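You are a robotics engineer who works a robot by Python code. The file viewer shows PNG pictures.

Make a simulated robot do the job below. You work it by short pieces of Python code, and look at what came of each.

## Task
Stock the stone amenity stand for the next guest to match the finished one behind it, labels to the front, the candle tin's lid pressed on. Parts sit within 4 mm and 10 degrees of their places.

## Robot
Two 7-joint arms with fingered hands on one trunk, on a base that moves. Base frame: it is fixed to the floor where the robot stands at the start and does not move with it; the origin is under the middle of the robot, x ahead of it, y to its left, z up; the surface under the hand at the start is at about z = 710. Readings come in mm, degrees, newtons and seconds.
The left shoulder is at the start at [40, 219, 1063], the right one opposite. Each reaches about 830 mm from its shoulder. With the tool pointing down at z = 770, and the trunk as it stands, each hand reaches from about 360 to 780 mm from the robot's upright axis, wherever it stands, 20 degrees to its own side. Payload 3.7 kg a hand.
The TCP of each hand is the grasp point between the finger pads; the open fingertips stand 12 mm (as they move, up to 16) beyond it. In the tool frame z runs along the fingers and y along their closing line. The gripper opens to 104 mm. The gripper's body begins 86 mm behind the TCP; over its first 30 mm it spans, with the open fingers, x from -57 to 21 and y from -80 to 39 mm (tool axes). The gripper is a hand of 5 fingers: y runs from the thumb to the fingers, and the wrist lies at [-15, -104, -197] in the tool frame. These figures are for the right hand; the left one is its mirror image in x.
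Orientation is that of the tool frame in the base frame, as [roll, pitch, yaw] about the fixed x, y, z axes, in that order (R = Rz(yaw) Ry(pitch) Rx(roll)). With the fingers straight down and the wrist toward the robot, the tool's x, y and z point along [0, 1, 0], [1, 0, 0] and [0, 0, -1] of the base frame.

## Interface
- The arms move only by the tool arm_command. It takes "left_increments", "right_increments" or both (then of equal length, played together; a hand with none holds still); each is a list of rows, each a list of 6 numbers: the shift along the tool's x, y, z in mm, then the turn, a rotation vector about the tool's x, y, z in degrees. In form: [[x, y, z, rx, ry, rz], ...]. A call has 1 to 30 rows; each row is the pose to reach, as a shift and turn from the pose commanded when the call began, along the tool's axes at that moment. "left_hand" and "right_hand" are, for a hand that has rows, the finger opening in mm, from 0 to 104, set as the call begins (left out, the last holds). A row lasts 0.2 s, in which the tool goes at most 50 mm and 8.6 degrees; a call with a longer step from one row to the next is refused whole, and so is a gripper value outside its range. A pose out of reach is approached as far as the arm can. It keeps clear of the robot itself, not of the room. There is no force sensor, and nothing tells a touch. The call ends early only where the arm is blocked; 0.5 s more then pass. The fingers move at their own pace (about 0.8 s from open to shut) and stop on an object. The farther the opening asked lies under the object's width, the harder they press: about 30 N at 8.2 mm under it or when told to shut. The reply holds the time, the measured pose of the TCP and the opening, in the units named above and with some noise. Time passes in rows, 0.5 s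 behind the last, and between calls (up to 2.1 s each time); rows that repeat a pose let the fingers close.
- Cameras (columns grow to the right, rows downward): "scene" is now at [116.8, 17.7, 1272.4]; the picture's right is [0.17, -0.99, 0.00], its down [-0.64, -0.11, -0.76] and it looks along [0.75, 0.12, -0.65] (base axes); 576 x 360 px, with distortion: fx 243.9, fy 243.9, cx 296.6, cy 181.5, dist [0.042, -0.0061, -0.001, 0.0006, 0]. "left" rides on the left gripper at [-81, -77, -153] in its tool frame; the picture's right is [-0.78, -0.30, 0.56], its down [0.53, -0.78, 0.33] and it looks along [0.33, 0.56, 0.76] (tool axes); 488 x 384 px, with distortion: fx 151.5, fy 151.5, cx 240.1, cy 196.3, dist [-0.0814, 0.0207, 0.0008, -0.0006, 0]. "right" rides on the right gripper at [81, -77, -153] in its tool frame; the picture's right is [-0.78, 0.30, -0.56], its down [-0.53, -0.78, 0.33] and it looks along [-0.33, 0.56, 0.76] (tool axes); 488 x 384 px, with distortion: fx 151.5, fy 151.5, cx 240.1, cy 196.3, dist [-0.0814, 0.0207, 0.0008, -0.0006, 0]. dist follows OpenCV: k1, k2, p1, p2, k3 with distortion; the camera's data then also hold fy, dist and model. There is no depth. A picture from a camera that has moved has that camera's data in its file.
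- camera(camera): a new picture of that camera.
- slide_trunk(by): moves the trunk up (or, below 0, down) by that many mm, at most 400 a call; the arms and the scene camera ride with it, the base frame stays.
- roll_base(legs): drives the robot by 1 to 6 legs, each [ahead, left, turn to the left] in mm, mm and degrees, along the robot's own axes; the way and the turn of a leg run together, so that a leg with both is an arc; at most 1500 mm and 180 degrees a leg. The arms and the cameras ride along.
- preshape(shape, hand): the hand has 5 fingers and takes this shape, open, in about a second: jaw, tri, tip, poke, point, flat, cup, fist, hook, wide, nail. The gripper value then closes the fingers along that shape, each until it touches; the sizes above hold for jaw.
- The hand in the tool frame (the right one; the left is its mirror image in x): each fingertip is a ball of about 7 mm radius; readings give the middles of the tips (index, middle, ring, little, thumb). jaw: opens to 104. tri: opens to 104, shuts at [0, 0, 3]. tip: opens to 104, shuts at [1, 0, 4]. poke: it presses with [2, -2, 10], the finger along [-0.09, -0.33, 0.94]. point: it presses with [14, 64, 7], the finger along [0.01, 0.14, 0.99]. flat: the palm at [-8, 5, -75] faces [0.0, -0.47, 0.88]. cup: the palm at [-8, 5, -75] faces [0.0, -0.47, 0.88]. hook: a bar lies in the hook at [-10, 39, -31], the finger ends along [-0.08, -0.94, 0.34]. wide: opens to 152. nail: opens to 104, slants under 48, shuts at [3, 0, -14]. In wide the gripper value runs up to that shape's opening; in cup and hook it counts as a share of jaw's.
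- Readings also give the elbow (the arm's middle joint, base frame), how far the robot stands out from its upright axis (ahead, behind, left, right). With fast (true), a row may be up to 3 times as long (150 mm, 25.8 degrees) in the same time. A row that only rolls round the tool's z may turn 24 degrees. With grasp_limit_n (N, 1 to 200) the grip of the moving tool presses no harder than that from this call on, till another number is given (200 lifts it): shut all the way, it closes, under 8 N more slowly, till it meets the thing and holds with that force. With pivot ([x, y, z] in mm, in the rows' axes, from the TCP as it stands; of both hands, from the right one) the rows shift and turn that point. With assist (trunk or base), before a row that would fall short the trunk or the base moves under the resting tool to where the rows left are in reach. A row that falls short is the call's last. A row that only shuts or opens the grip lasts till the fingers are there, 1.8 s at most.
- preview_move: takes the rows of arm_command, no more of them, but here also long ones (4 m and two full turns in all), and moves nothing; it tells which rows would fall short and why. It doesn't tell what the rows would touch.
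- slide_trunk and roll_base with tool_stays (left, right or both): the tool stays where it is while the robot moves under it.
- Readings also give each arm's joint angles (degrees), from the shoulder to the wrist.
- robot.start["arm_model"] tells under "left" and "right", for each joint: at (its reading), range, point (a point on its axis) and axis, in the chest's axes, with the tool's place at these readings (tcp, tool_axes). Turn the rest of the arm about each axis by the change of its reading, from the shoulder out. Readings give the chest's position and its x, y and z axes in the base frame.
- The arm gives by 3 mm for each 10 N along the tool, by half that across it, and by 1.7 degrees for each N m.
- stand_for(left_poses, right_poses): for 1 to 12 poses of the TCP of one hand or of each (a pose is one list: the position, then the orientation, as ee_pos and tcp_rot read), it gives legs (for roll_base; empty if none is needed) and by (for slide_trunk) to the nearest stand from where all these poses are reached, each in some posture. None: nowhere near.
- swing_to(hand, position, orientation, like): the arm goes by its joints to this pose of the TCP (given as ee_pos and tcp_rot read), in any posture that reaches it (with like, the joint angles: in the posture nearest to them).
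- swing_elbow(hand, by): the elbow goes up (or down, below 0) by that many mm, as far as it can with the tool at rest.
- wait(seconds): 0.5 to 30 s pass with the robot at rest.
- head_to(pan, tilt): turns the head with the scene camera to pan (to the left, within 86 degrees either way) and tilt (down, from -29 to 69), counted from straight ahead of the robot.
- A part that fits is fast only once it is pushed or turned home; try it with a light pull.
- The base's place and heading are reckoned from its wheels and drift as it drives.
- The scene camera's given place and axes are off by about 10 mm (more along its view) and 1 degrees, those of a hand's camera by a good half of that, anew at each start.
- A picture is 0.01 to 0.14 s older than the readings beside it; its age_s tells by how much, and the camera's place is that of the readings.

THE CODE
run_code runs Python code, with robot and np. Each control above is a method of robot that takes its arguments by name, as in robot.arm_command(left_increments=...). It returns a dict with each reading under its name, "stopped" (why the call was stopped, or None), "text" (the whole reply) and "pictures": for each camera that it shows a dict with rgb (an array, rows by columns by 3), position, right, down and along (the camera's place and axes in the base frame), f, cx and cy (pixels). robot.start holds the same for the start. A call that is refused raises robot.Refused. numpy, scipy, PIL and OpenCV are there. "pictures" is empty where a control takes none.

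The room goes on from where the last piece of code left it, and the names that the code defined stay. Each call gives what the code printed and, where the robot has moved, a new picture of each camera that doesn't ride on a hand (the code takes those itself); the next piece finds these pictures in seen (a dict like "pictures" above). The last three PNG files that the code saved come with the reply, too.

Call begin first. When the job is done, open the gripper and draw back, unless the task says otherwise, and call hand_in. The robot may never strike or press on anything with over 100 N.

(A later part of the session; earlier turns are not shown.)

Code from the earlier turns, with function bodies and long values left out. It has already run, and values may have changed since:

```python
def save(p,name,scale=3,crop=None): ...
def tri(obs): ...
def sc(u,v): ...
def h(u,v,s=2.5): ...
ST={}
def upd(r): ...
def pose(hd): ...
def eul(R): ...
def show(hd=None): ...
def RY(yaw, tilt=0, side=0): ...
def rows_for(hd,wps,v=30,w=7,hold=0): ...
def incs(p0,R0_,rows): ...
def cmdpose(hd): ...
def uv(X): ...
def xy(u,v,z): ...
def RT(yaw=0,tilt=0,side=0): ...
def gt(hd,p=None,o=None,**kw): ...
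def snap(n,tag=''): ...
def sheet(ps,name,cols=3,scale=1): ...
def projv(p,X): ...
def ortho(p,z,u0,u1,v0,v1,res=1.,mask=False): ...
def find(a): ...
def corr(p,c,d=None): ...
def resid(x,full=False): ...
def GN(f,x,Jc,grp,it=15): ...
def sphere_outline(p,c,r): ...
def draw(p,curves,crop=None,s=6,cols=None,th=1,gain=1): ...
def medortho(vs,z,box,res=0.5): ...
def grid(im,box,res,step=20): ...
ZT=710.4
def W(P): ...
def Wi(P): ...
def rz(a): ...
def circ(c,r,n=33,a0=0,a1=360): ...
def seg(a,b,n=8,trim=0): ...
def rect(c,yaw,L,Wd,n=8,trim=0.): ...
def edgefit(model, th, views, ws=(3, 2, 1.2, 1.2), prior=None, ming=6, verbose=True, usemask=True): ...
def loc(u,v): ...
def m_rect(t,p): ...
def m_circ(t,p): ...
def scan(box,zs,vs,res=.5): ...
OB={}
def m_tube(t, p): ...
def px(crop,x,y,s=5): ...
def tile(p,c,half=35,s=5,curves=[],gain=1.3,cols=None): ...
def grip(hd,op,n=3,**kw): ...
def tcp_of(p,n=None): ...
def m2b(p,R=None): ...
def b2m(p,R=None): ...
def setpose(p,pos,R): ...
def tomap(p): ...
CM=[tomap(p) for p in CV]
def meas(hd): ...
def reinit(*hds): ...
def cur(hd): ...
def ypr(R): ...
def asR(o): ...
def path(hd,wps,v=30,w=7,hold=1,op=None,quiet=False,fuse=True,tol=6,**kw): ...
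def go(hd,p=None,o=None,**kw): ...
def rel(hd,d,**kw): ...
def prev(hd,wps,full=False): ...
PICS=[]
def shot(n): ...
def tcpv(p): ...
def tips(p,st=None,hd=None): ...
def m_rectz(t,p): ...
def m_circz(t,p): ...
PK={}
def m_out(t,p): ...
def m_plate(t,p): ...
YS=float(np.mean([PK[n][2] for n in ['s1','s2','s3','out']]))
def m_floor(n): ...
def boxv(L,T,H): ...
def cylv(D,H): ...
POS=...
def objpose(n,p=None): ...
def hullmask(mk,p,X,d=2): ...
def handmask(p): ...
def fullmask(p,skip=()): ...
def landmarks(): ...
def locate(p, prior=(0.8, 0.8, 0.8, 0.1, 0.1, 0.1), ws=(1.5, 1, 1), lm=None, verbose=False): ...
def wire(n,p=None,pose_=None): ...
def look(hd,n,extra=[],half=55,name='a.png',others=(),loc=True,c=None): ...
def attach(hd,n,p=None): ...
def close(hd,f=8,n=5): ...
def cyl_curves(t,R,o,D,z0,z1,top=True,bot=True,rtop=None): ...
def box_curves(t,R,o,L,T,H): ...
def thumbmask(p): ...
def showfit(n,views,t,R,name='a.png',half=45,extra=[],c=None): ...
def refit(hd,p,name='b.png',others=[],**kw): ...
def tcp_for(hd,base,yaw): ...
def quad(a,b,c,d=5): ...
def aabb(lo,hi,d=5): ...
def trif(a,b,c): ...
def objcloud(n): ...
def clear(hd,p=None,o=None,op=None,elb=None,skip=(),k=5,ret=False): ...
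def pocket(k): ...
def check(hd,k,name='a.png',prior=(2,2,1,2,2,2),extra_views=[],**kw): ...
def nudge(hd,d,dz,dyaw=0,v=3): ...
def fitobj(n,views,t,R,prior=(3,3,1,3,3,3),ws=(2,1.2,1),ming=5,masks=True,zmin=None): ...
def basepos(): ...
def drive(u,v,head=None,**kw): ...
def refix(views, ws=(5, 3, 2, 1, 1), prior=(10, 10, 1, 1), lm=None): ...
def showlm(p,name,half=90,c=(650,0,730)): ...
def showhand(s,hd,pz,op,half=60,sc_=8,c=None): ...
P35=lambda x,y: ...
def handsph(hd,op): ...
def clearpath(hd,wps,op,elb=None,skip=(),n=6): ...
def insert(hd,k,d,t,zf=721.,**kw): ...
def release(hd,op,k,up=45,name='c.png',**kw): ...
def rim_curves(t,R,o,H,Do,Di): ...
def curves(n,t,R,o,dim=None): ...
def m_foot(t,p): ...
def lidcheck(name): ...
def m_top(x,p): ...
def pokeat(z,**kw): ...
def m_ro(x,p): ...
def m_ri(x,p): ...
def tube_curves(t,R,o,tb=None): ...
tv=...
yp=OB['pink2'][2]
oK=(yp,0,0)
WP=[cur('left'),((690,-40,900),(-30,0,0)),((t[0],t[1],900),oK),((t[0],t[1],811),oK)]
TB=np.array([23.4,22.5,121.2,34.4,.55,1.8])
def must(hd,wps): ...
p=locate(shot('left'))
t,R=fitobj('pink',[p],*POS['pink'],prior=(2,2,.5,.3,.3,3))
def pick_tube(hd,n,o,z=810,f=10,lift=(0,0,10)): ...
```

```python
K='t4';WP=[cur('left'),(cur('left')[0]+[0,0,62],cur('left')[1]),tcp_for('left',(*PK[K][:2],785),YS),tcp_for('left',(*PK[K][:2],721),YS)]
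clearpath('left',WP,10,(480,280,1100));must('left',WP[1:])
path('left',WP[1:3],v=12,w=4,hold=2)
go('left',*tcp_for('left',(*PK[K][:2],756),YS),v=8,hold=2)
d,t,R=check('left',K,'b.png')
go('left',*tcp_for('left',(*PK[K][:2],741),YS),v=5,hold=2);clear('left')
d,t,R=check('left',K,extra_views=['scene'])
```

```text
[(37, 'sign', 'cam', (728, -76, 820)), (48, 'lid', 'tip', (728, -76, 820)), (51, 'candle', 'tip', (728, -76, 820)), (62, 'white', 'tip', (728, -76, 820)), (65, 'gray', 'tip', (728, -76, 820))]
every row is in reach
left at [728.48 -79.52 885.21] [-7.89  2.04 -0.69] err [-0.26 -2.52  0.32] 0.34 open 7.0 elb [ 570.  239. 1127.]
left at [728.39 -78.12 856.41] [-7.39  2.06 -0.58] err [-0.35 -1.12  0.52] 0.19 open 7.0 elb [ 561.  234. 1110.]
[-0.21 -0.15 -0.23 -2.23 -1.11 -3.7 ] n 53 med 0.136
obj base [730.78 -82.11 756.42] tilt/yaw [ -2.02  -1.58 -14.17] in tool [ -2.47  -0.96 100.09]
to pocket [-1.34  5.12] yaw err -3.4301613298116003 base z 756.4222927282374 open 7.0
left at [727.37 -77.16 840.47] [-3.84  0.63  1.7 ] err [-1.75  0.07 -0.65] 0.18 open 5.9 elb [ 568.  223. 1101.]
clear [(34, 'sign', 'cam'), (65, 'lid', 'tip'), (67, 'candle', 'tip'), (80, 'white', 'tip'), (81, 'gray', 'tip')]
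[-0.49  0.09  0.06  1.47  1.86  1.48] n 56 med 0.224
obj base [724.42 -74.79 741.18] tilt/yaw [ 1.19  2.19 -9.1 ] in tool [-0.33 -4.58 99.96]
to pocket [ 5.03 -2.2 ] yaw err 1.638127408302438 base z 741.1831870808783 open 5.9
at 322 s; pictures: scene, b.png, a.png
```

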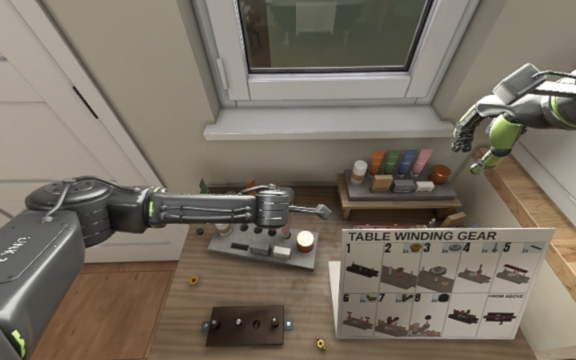

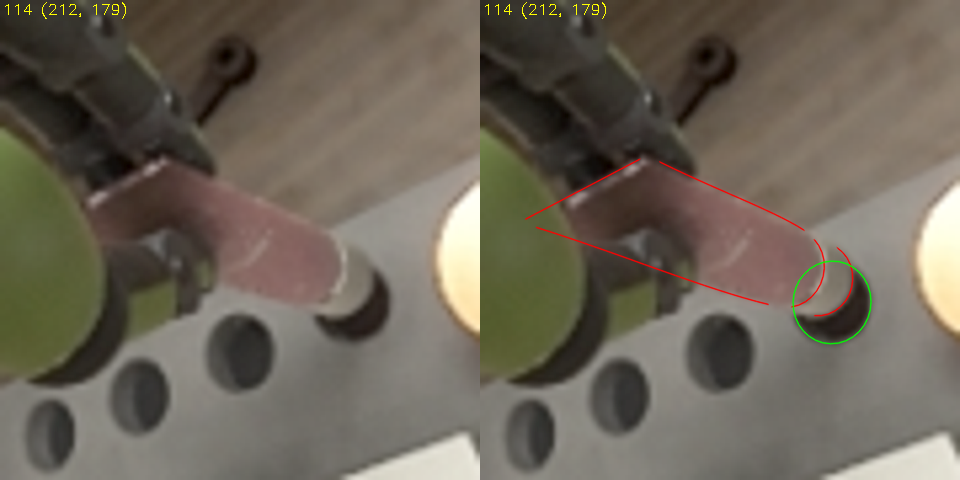

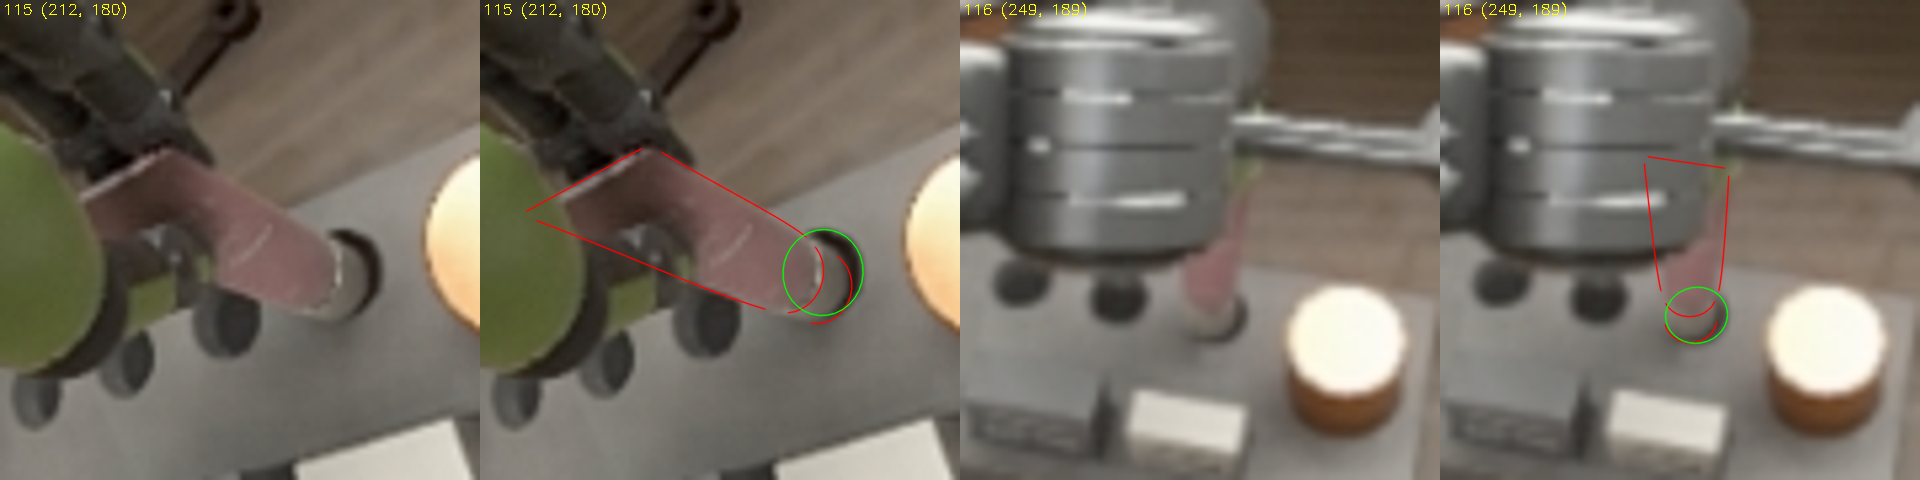

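```python
nudge('left',d*.9,0)
d,t,R=check('left',K,'b.png')
upd(robot.wait(seconds=1));d,t,R=check('left',K,'b.png')
nudge('left',d*.7,0)
d,t,R=check('left',K,'a.png',extra_views=['scene']);print(ST['left_fingertips'])
```

```text
left at [732.79 -79.39 841.45] [-3.85  0.61  1.77] err [-0.42 -0.18  0.49] 0.2 open 5.9 elb [ 564.  217. 1107.]
[ 0.27  0.14  0.16  0.49 -0.82  0.46] n 54 med 0.103
obj base [732.13 -76.05 741.68] tilt/yaw [ 1.78  1.45 -8.6 ] in tool [ 0.67 -3.09 99.86]
to pocket [-2.69 -0.95] yaw err 2.1440248735773686 base z 741.6761069899461 open 5.9
[-0.17 -0.35  0.09 -0.16 -0.32  0.32] n 54 med 0.088
obj base [732.35 -76.32 741.55] tilt/yaw [ 1.7   1.11 -8.26] in tool [ 0.09 -2.73 99.77]
to pocket [-2.91 -0.68] yaw err 2.4779004193443956 base z 741.5490283131481 open 5.7
left at [730.98 -79.95 840.09] [-3.82  0.64  1.84] err [-0.2  -0.27 -0.87] 0.26 open 5.7 elb [ 571.  217. 1104.]
[-0.27 -0.06  0.17 -0.03 -0.12  0.79] n 54 med 0.109
obj base [730.15 -77.22 741.26] tilt/yaw [ 1.73  0.97 -7.46] in tool [-0.03 -2.83 99.6 ]
to pocket [-0.7   0.23] yaw err 3.281599121117841 base z 741.2558770135523 open 5.7
[[-8.0, 8.9, 4.6], [9.1, 10.3, 3.6], [24.6, -4.9, -66.9], [36.8, -5.2, -70.8], [-0.1, -10.7, 3.5]]
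at 325 s; pictures: scene, b.png, a.png
```

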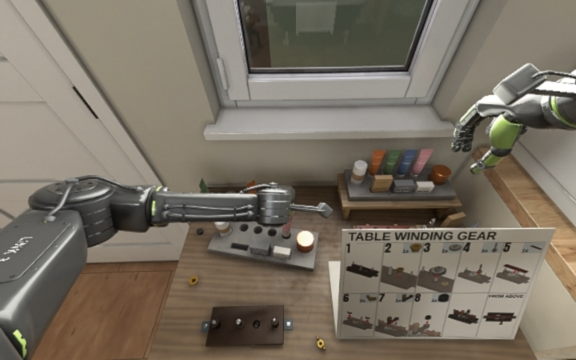

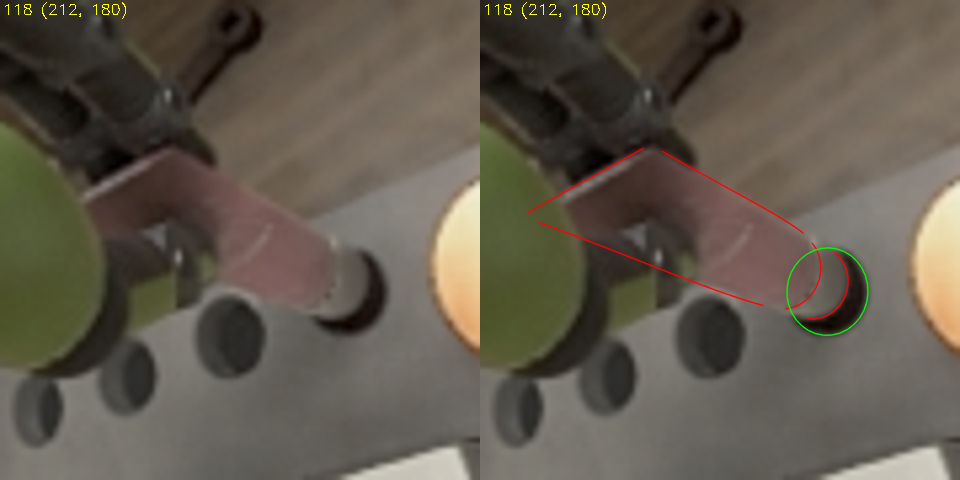

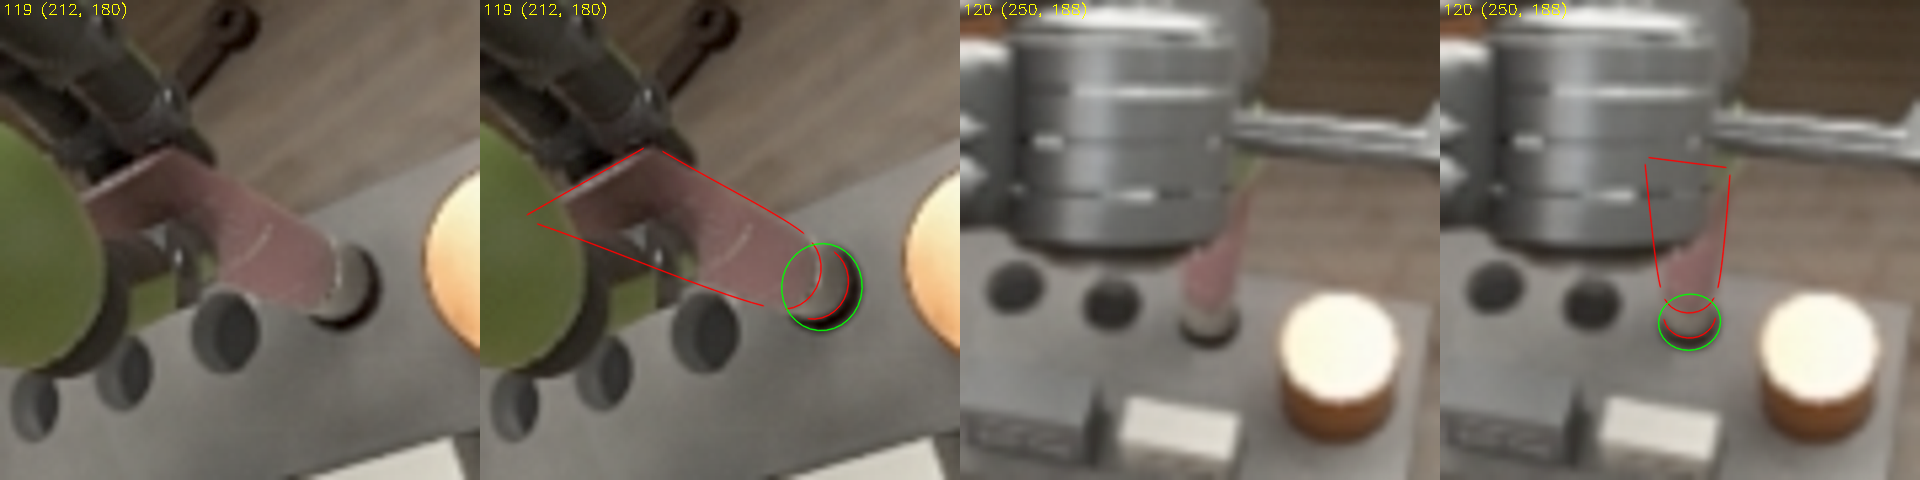

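```python
nudge('left',(0,0),0,-3);d,t,R=check('left',K,'a.png')
d,t,R=insert('left',K,d,t)
if t[2]<723.5: release('left',26,K,up=40)
```

```text
left at [731.34 -79.57 840.8 ] [-6.81  0.64  1.91] err [ 0.16  0.11 -0.16] 0.33 open 5.7 elb [ 571.  222. 1106.]
[-0.07 -0.14  0.01 -0.08 -0.05 -0.2 ] n 52 med 0.108
obj base [730.3  -77.05 742.28] tilt/yaw [  1.74   0.92 -10.73] in tool [-0.29 -2.79 99.58]
to pocket [-0.85  0.06] yaw err 0.015780837747794152 base z 742.2829251816406 open 5.7
left at [730.74 -80.19 837.27] [-6.69  0.68  1.86] err [ 0.16 -0.55  1.1 ] 0.33 open 5.7 elb [ 571.  223. 1106.]
[ 0.12 -0.06  0.03 -0.32  0.02 -0.15] n 52 med 0.13
obj base [730.11 -77.9  738.26] tilt/yaw [  1.45   0.88 -10.85] in tool [-0.85 -2.63 99.55]
to pocket [-0.66  0.91] yaw err -0.10277463562285583 base z 738.2585507850197 open 5.7
left at [729.75 -78.44 829.12] [-6.7   0.59  1.83] err [-0.5   0.74 -0.06] 0.31 open 5.7 elb [ 568.  219. 1100.]
[-0.67 -0.02 -0.02 -0.2   1.77 -0.04] n 42 med 0.176
obj base [725.52 -76.8  729.8 ] tilt/yaw [  0.89   2.64 -10.86] in tool [-1.58 -6.04 99.45]
to pocket [ 3.93 -0.2 ] yaw err -0.11416162519951456 base z 729.7976734975294 open 5.7
left at [731.27 -79.38 821.61] [-6.68  0.55  1.85] err [-0.15 -0.13  1.24] 0.36 open 5.7 elb [ 567.  222. 1094.]
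[ 0.2  -0.02  0.01 -0.19  0.3  -0.37] n 42 med 0.139
obj base [726.53 -77.63 722.15] tilt/yaw [  0.68   2.97 -11.27] in tool [-1.9  -6.25 99.42]
to pocket [2.92 0.64] yaw err -0.5301556152993836 base z 722.1472231318194 open 5.7
left at [731.77 -76.86 861.47] [-6.71  0.67  1.9 ] err [0.34 2.39 1.09] 0.35 open 25.5 elb [ 570.  228. 1119.]
[-1.42 -0.44  0.72 -0.18  0.18  2.01] n 80 med 0.214
placed pink [727.75 -77.73 721.02] off [-1.69 -0.73] [-0.21  0.14  2.01]
at 331 s; pictures: scene, a.png, b.png, c.png
```

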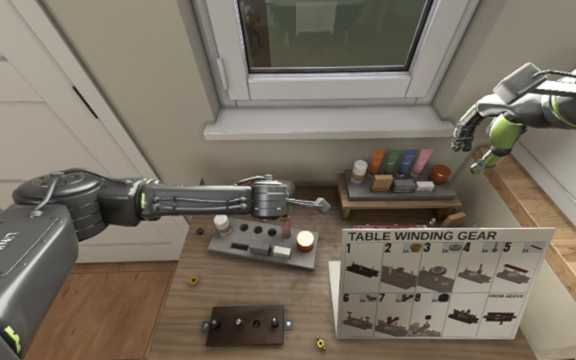

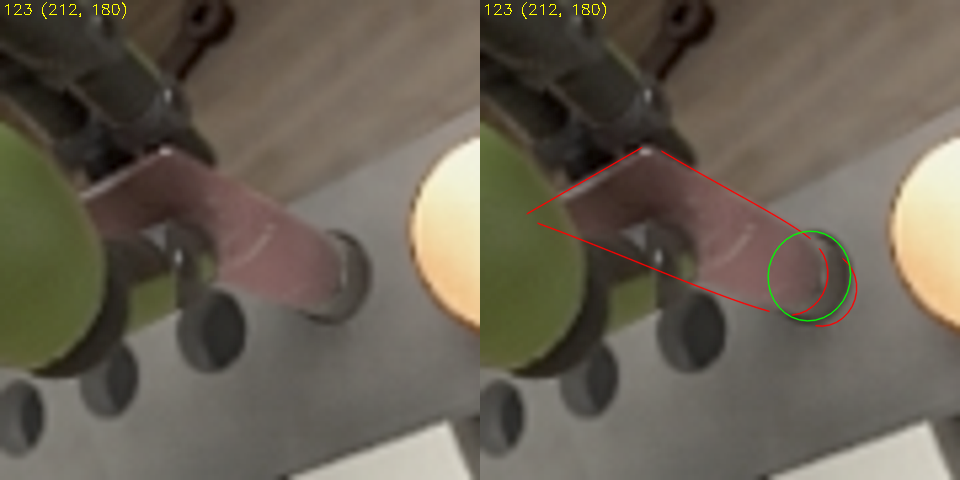

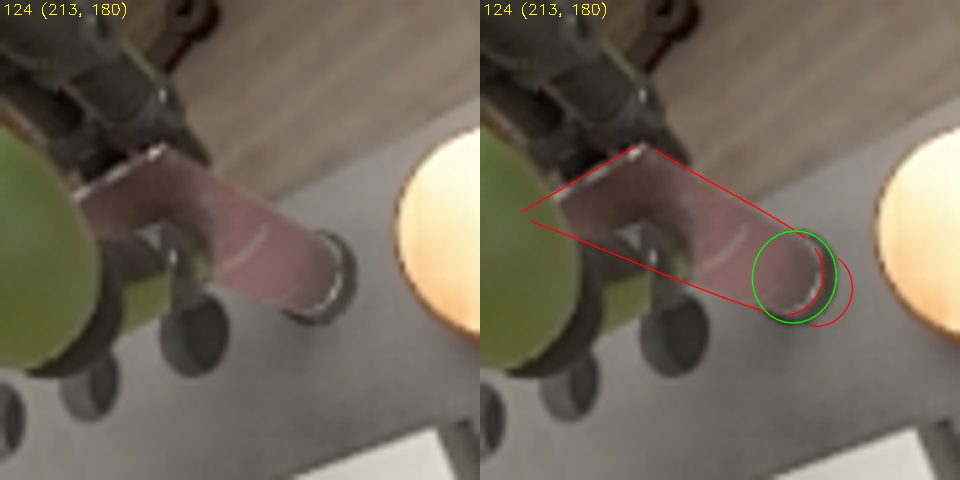

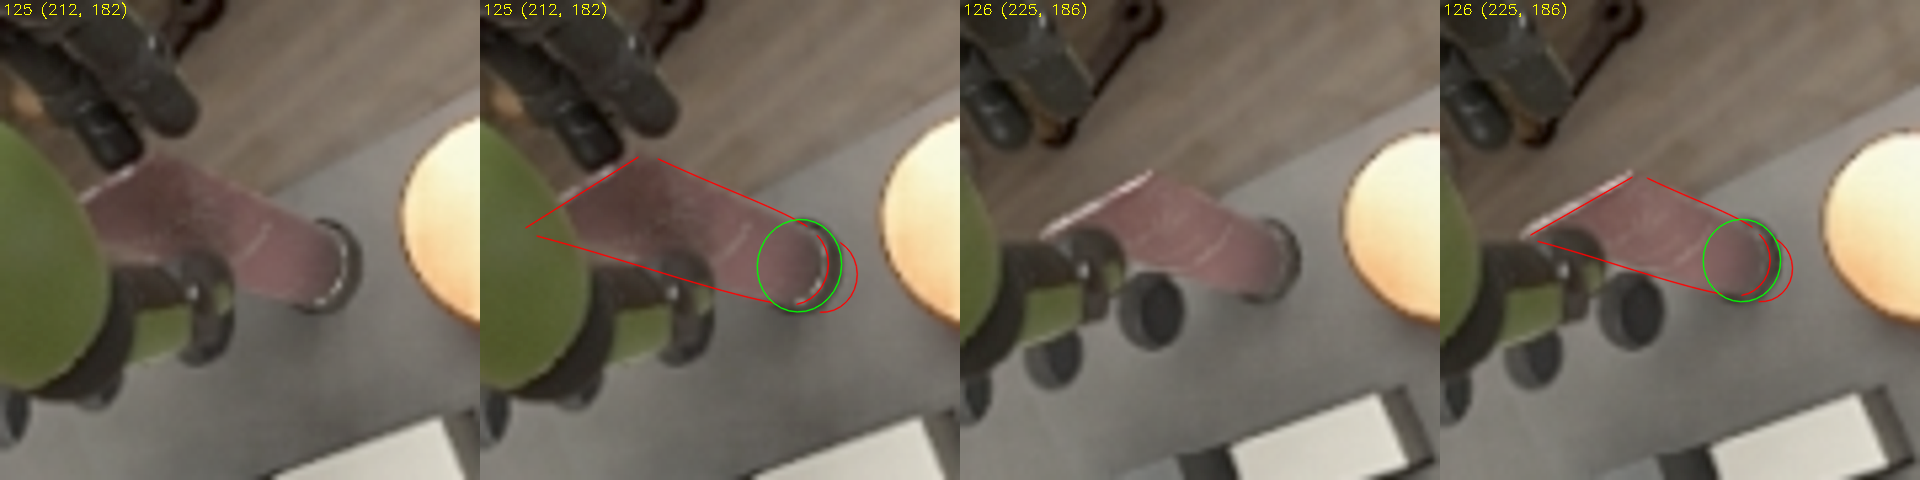

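```python
POS['pink']=(np.array([728.8,-77.3,720.5]),rz(YS))
go('left',(720,-20,920),(-10,0,0),v=15,hold=2);pv=[locate(shot('left'))]
go('left',(660,200,1020),(-20,0,0),hold=2);pv.append(locate(shot('left')))
P=[((700,-480,1070),(-45,0,0)),((760,-520,1050),(-70,-10,0)),((780,-600,1050),(-30,-15,0))]
for p,o in P: prev('right',[(p,RY(*o))]);clear('right',p,o,36,(500,-600,1250))
show('right')
```

```text
left at [719.43 -19.62 920.8 ] [-10.14  -0.07  -0.05] err [-0.57  0.38  0.8 ] 0.17 open 25.5 elb [ 547.  298. 1159.]
left at [ 660.4   198.75 1021.73] [-19.77   0.24   0.11] err [ 0.4  -1.25  1.73] 0.35 open 25.5 elb [ 336.  423. 1234.]
every row is in reach
clear [(103, 'sign', 'tip'), (125, 'dish', 'forearm'), (192, 'reftubes', 'tip'), (194, 'refbox', 'tip'), (204, 'sill', 'finger')]
every row is in reach
clear [(124, 'wall', 'cam'), (125, 'dish', 'forearm'), (138, 'reftubes', 'tip'), (142, 'sign', 'tip'), (147, 'sill', 'finger')]
every row is in reach
clear [(76, 'dish', 'palm'), (117, 'sill', 'finger'), (127, 'wall', 'finger'), (143, 'reftubes', 'tip'), (148, 'sign', 'tip')]
right [768.5, -128.1, 1127.5] [-179.8, -0.2, 111.1] open 36.3 J [120.1, 77.8, -101.9, 131.4, -103.6, 77.3, -124.2] elb [585.2, -453.2, 1275.7]
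t 336.4 base [286.2, -7.0, 21.3] trunk [-471.0, 0.0]
at 336 s; pictures: scene
```

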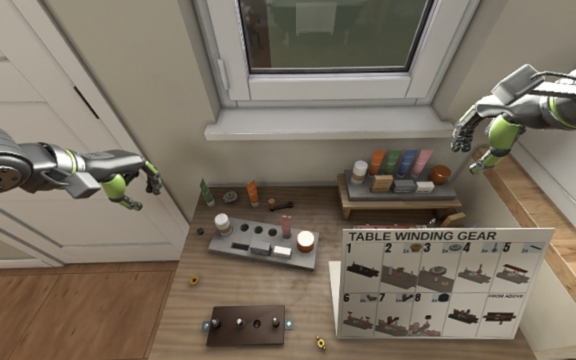

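```python
cn=[]
for p,o in P:
    go('right',p,o,v=20,w=5,hold=3);clear('right');cn.append(shot('right'))
for q,n in zip(cn,'abc'): save(q,n+'.png',3.5,(0,60,330,384))
```

```text
right at [ 698.98 -479.08 1070.1 ] [-44.73  -0.19  -0.1 ] err [-1.02  0.92  0.1 ] 0.34 open 36.3 elb [ 411. -630. 1268.]
clear [(102, 'sign', 'tip'), (173, 'dish', 'forearm'), (192, 'reftubes', 'finger'), (194, 'refbox', 'tip'), (204, 'sill', 'finger')]
right at [ 758.76 -518.96 1051.28] [-69.97  -9.83   0.25] err [-1.24  1.04  1.28] 0.3 open 36.3 elb [ 463. -600. 1281.]
clear [(125, 'wall', 'cam'), (138, 'reftubes', 'tip'), (142, 'sign', 'tip'), (148, 'dish', 'forearm'), (148, 'sill', 'finger')]
right at [ 778.73 -598.17 1050.96] [-30.29 -14.87  -0.18] err [-1.27  1.83  0.96] 0.37 open 36.3 elb [ 435. -618. 1265.]
clear [(76, 'dish', 'palm'), (118, 'sill', 'finger'), (127, 'wall', 'finger'), (143, 'reftubes', 'tip'), (148, 'sign', 'tip')]
at 344 s; pictures: scene, a.png, b.png, c.png
```

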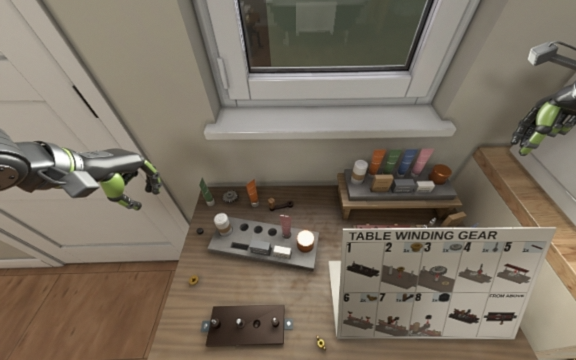

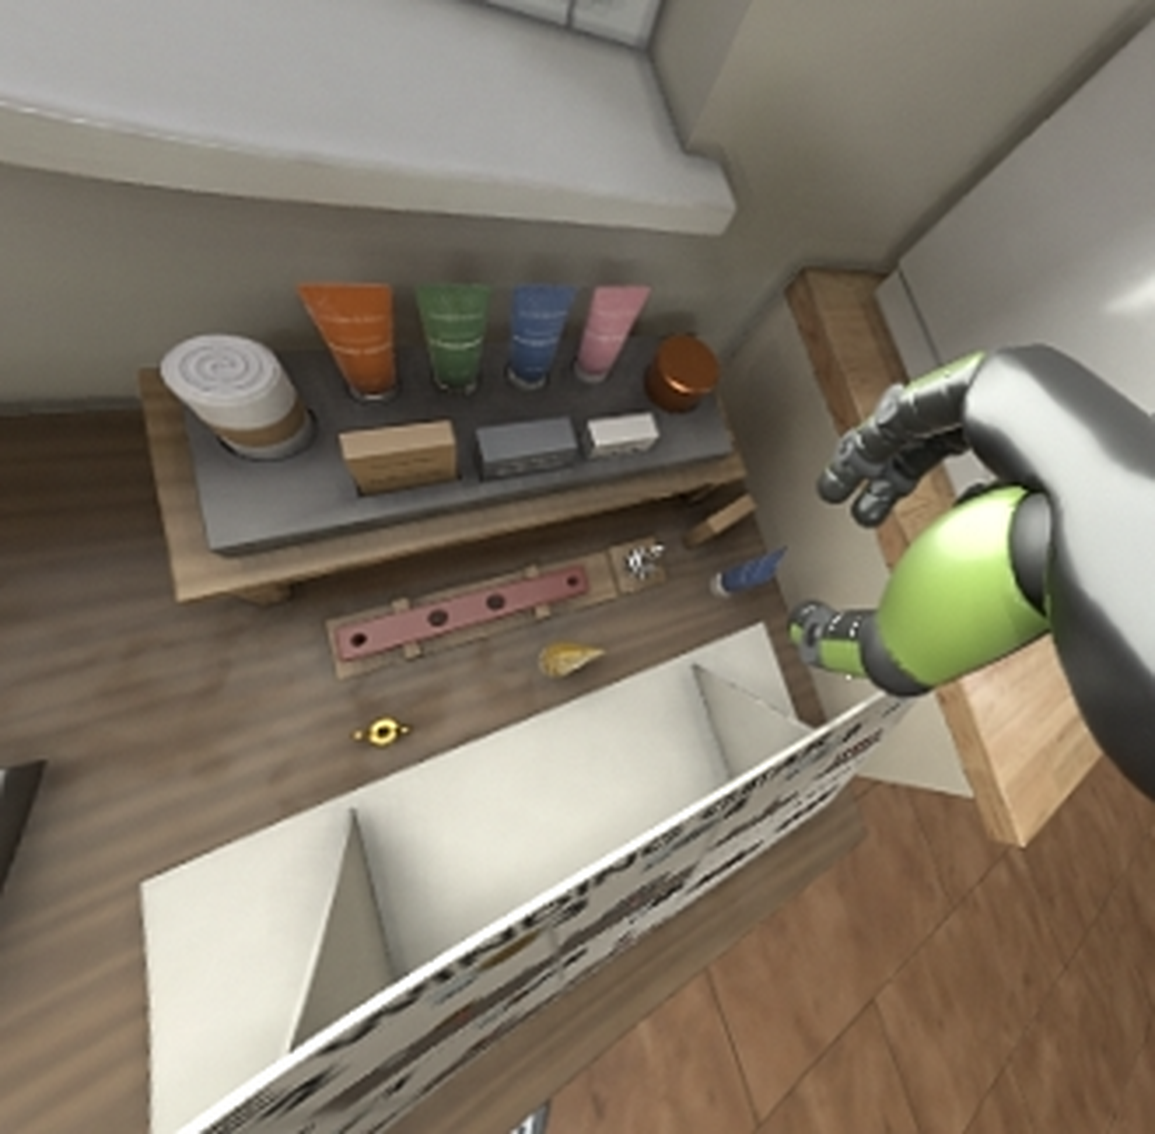

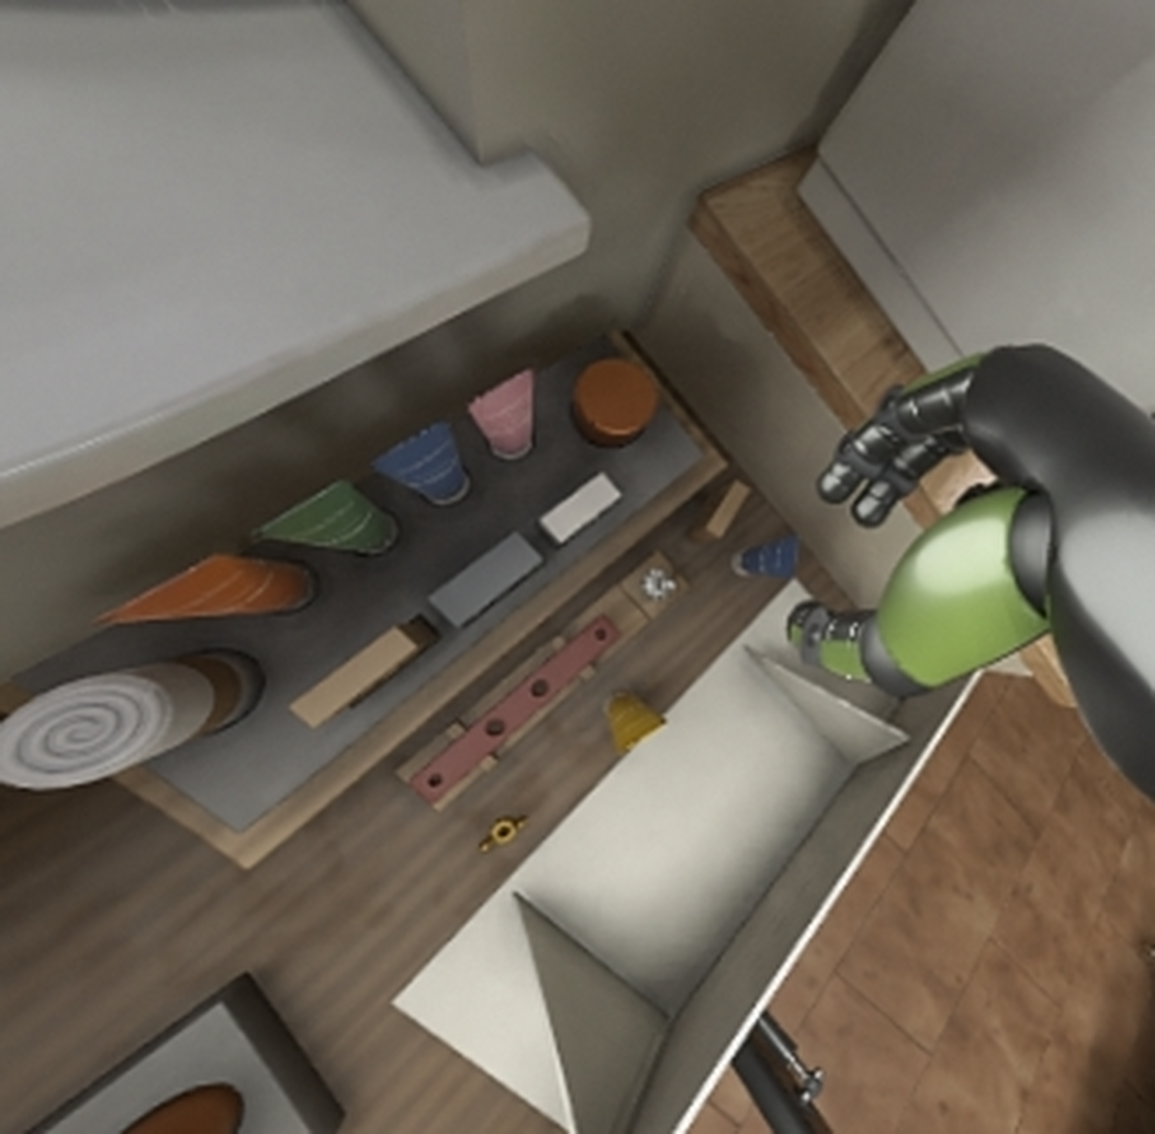

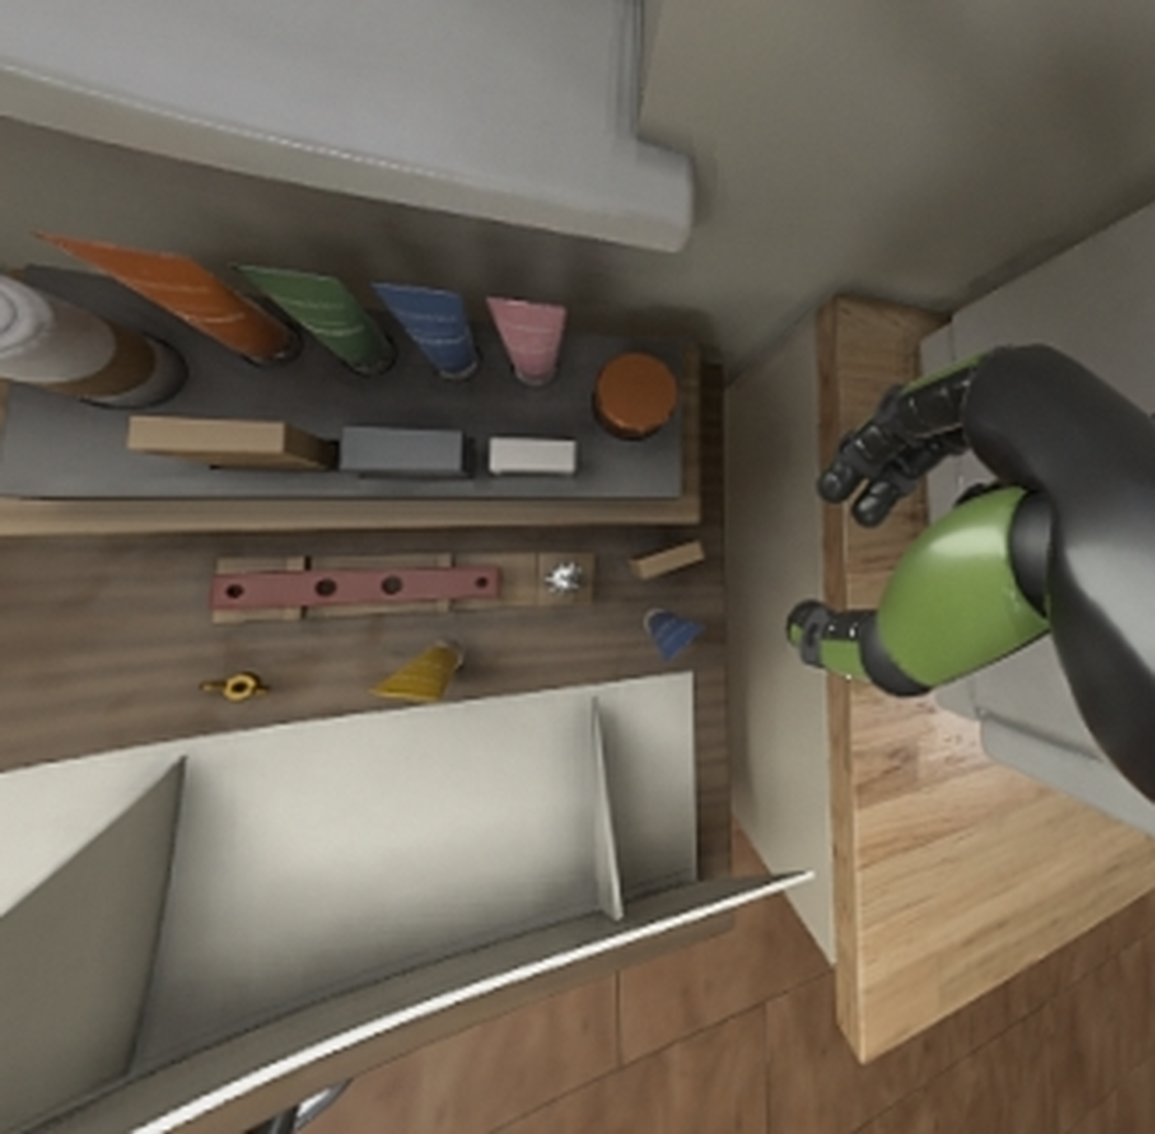

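```python
def T3(*pts): return tri([(cn[i],px((0,60),*q,3.5)) for i,q in enumerate(pts) if q])
for n,pts in dict(shelfFR=[(748,472),(728,464),(699,522)],shelfFL=[(177,600),(247,868),None],refFR=[(733,451),(704,456),(681,497)],refFL=[(211,550),(238,829),None],signTR=[None,(980,672),(813,875)],footBR=[(766,623),None,(692,673)],footBL=[(141,885),(393,1002),None],cBL=[(806,268),(704,193),(835,296)],cFL=[(1023,848),None,(864,1062)],dBL=[(876,291),(797,192),(920,343)],gus=[None,(908,738),(620,917)],gusb=[(694,665),(746,647),(595,697)],
   pinkR=[(651,287),(533,370),(567,307)],orangeL=[(298,286),(96,622),(35,234)],tanrefTL=[(340,433),(289,707),(131,418)],whiterefFR=[(659,434),(622,494),(576,473)],sillR=[(736,205),(590,222),(692,215)],
   blueA=[(788,547),(799,537),(706,628)],blueB=[(775,579),(795,577),(668,661)],yelA=[(606,653),(666,721),(425,703)]).items(): print(n,*T3(*pts))
sheet([tile(q,(745,-590,760),30,9,[],1.6) for q in cn]+[tile(q,(745,-590,760),30,9,[],1.6) for q in (PICS[38],CM[9],PICS[40])],'a.png',3);robot.wait(seconds=.5);
```

```text
shelfFR [ 796.83 -605.16  808.68] [0.5, 0.8, 0.5]
shelfFL [ 790.69 -251.08  800.85] [0.1, 0.1]
refFR [ 813.92 -587.91  825.02] [0.7, 1.0, 0.4]
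refFL [ 809.33 -269.88  822.21] [1.0, 1.0]
signTR [ 488.31 -690.04  798.04] [16.5, 16.5]
footBR [ 660.51 -620.46  719.38] [1.6, 1.6]
footBL [ 652.74 -202.37  711.16] [0.3, 0.3]
cBL [ 961.36 -685.83  888.75] [0.9, 1.9, 1.5]
cFL [ 408.88 -704.54  874.88] [0.3, 0.3]
dBL [ 930.68 -751.1   901.29] [1.2, 1.3, 0.3]
gus [ 587.89 -539.51  912.87] [0.2, 0.2]
gusb [ 648.78 -538.65  715.09] [1.4, 0.2, 1.6]
pinkR [ 899.03 -506.71  934.42] [0.5, 2.3, 1.8]
orangeL [ 896.04 -335.72  933.15] [0.4, 0.5, 0.7]
tanrefTL [ 838.76 -337.49  890.09] [0.2, 0.6, 0.4]
whiterefFR [ 826.28 -516.32  855.93] [0.7, 0.8, 1.1]
sillR [ 931.8  -557.96  982.25] [0.4, 3.5, 3.9]
blueA [ 719.71 -603.6   835.24] [0.7, 1.7, 1.2]
blueB [ 699.71 -577.83  840.58] [2.7, 1.3, 1.8]
yelA [ 691.03 -442.69  839.79] [3.1, 3.0, 2.9]
at 345 s; pictures: scene, a.png
```

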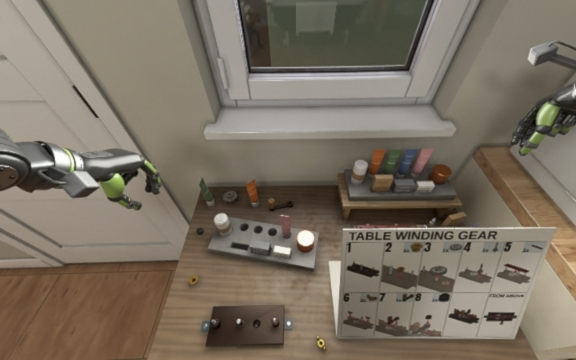

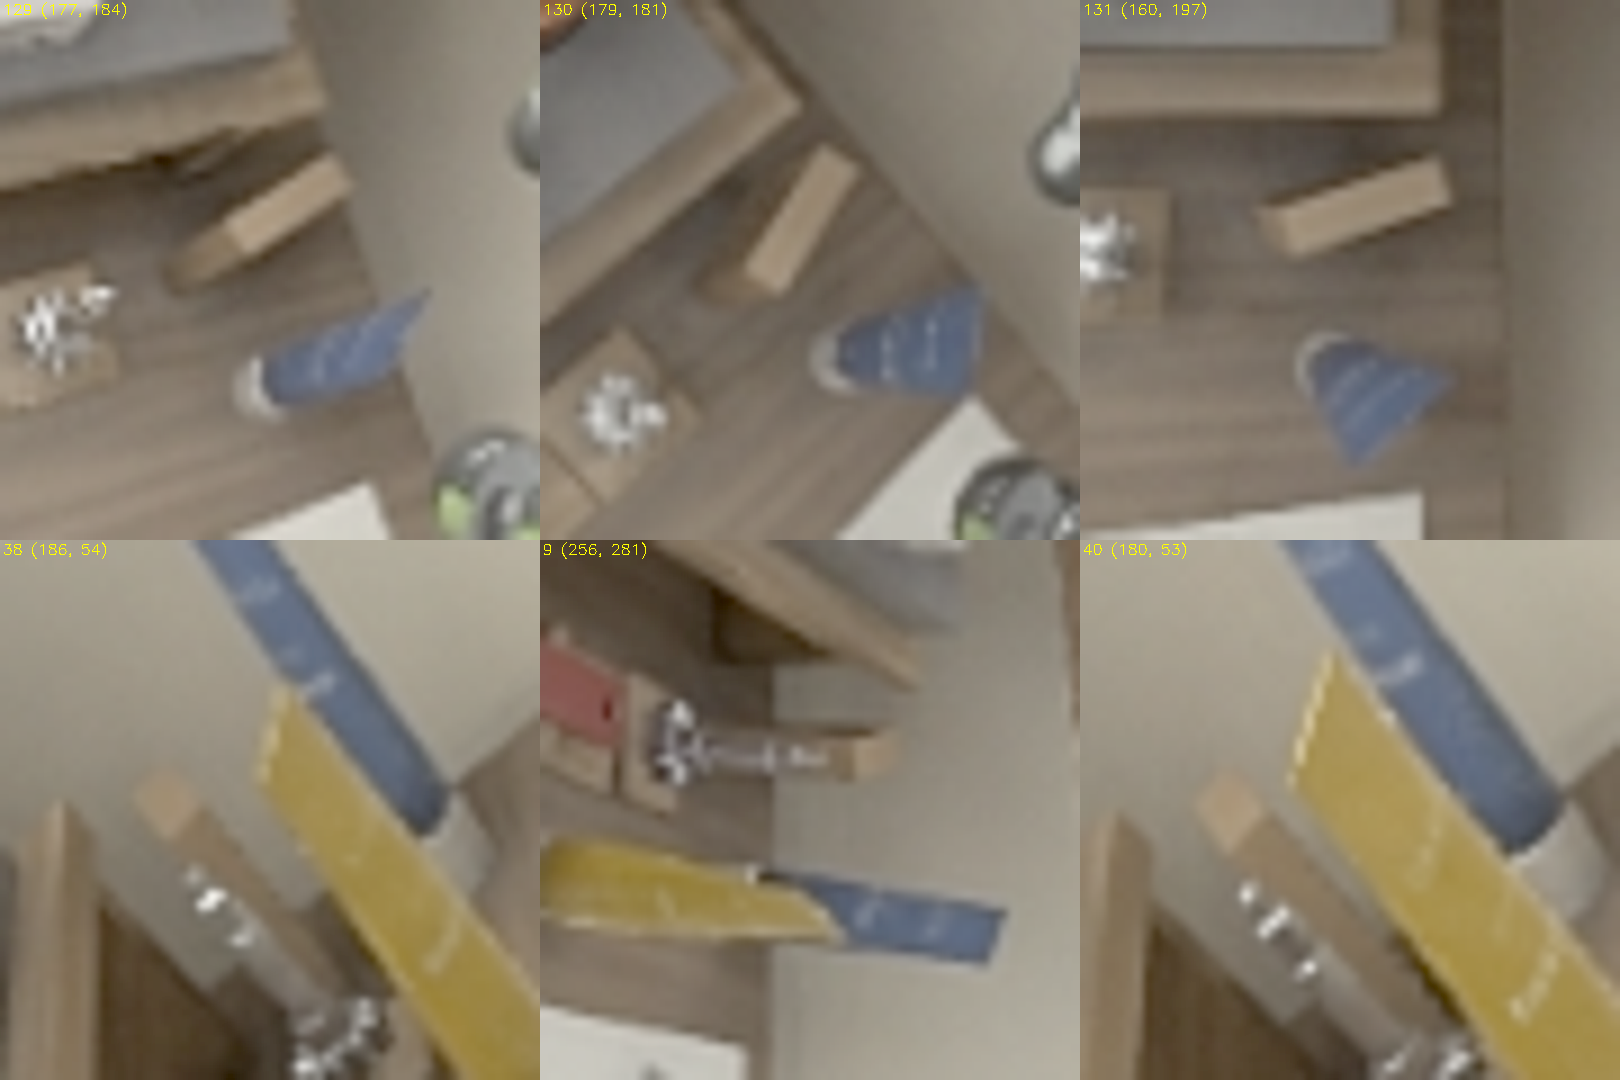

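```python
CR=[(177,184),(179,181),(160,197)]
def T9(*pts): return tri([(cn[i],px(CR[i],*q,9)) for i,q in enumerate(pts) if q])
k=[T9(*q) for q in([(226,222),(203,268),(198,212)],[(330,152),(285,144),(355,155)],[(352,186),(321,168),(374,202)],[(249,257),(240,296),(217,258)])];print(k)
k=np.array([a for a,_ in k]);c=k.mean(0);e=(k[0]+k[3]-k[1]-k[2])/2;yt=np.degrees(np.arctan2(-e[0],e[1]));print(c,yt,np.linalg.norm(e),np.linalg.norm(k[0]+k[1]-k[2]-k[3])/2)
for p in cn: p['mask']=handmask(p)
TAN=edgefit(m_rect,[*c,yt,50,14.5],cn,(1.2,1,1))
a_,b_=T9((432,289),(448,290),(376,375)),T9((402,365),(433,397),(275,468));print(a_,b_)
m=(a_[0]+b_[0])/2;e=b_[0]-a_[0];yb=np.degrees(np.arctan2(-e[0],e[1]));print(m,yb)
BL_=edgefit(lambda x,p:tube_curves(np.array([x[0],x[1],x[3]]),rz(x[2]),p['position']),[m[0],m[1],yb,ZT],cn,(1.5,1,1),prior=[3,3,5,2])
print('pinion',T9((115,290),(124,413),None),tri([(PICS[40],px((180,53),168,345,9)),(cn[0],px(CR[0],113,291,9))]))
# reference stand and its parts
RS=edgefit(lambda t,p:[c for c in rect(t[:3],t[3],317.6,114.8,16,.04)],[868,-428,826,1,],cn,(2,1.2,1))
def refpos(k): return (rz(RS[3]-YS)@np.r_[PK[k][:2]-PK['out'][:2],0])[:2]+RS[:2]
RW=edgefit(m_rect,[*refpos('s3'),856,1,46.5,18.8],cn,(2,1.2,1));RG=edgefit(m_rect,[*refpos('s2'),862,1,55,22.5],cn,(2,1.2,1));RTN=edgefit(m_rect,[*refpos('s1'),890,1,50,14.5],cn,(2,1.2,1))
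RL=edgefit(m_top,[*refpos('candle'),869,0,0,48],cn,(2,1.2,1),prior=[3,3,9,.1,.1,3],ming=4)
print('ref: white top-stand',RW[2]-RS[2],'gray',RG[2]-RS[2],'tan',RTN[2]-RS[2],'lid',RL[2]-RS[2])
sheet([tile(q,(*refpos('candle'),855),25,10,m_top(RL,0),1.6) for q in cn],'a.png',3);robot.wait(seconds=.5);
```

```text
[(array([ 767.09, -563.2 ,  786.72]), [0.9, 0.9, 0.6]), (array([ 782.29, -609.12,  790.07]), [0.5, 0.6, 0.9]), (array([ 768.16, -615.36,  786.91]), [0.3, 0.3, 0.1]), (array([ 753.01, -568.06,  785.19]), [0.7, 1.2, 0.5])]
[ 767.64 -588.93  787.22] 18.036724963958086 49.08556235076483 15.340076651024221
[ 767.9  -588.62  787.09   17.33   49.48   14.96] n 96 med 0.084
(array([ 720.73, -603.8 ,  835.54]), [0.1, 1.8, 1.9]) (array([ 701.67, -575.25,  847.7 ]), [2.4, 1.8, 1.3])
[ 711.2  -589.53  841.62] 33.723745112220634
[ 710.35 -591.05   38.2   715.07] n 205 med 0.129
pinion (array([ 751.86, -513.61,  802.83]), [1.0, 1.0]) (array([ 752.96, -518.18,  790.17]), [0.1, 0.1])
[ 868.84 -428.51  825.44    0.97] n 146 med 0.137
[ 835.49 -492.18  854.09    1.32   46.66   19.19] n 96 med 0.104
[ 834.24 -427.73  862.67    1.36   55.63   22.36] n 96 med 0.152
[ 832.87 -361.5   888.74    1.4    49.04   14.36] n 96 med 0.184
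[ 878.22 -551.3   866.42   -0.     -0.01   50.38] n 121 med 0.118
ref: white top-stand 28.64519950493934 gray 37.224720620203584 tan 63.292990245994815 lid 40.9756758975991
at 345 s; pictures: scene, a.png
```

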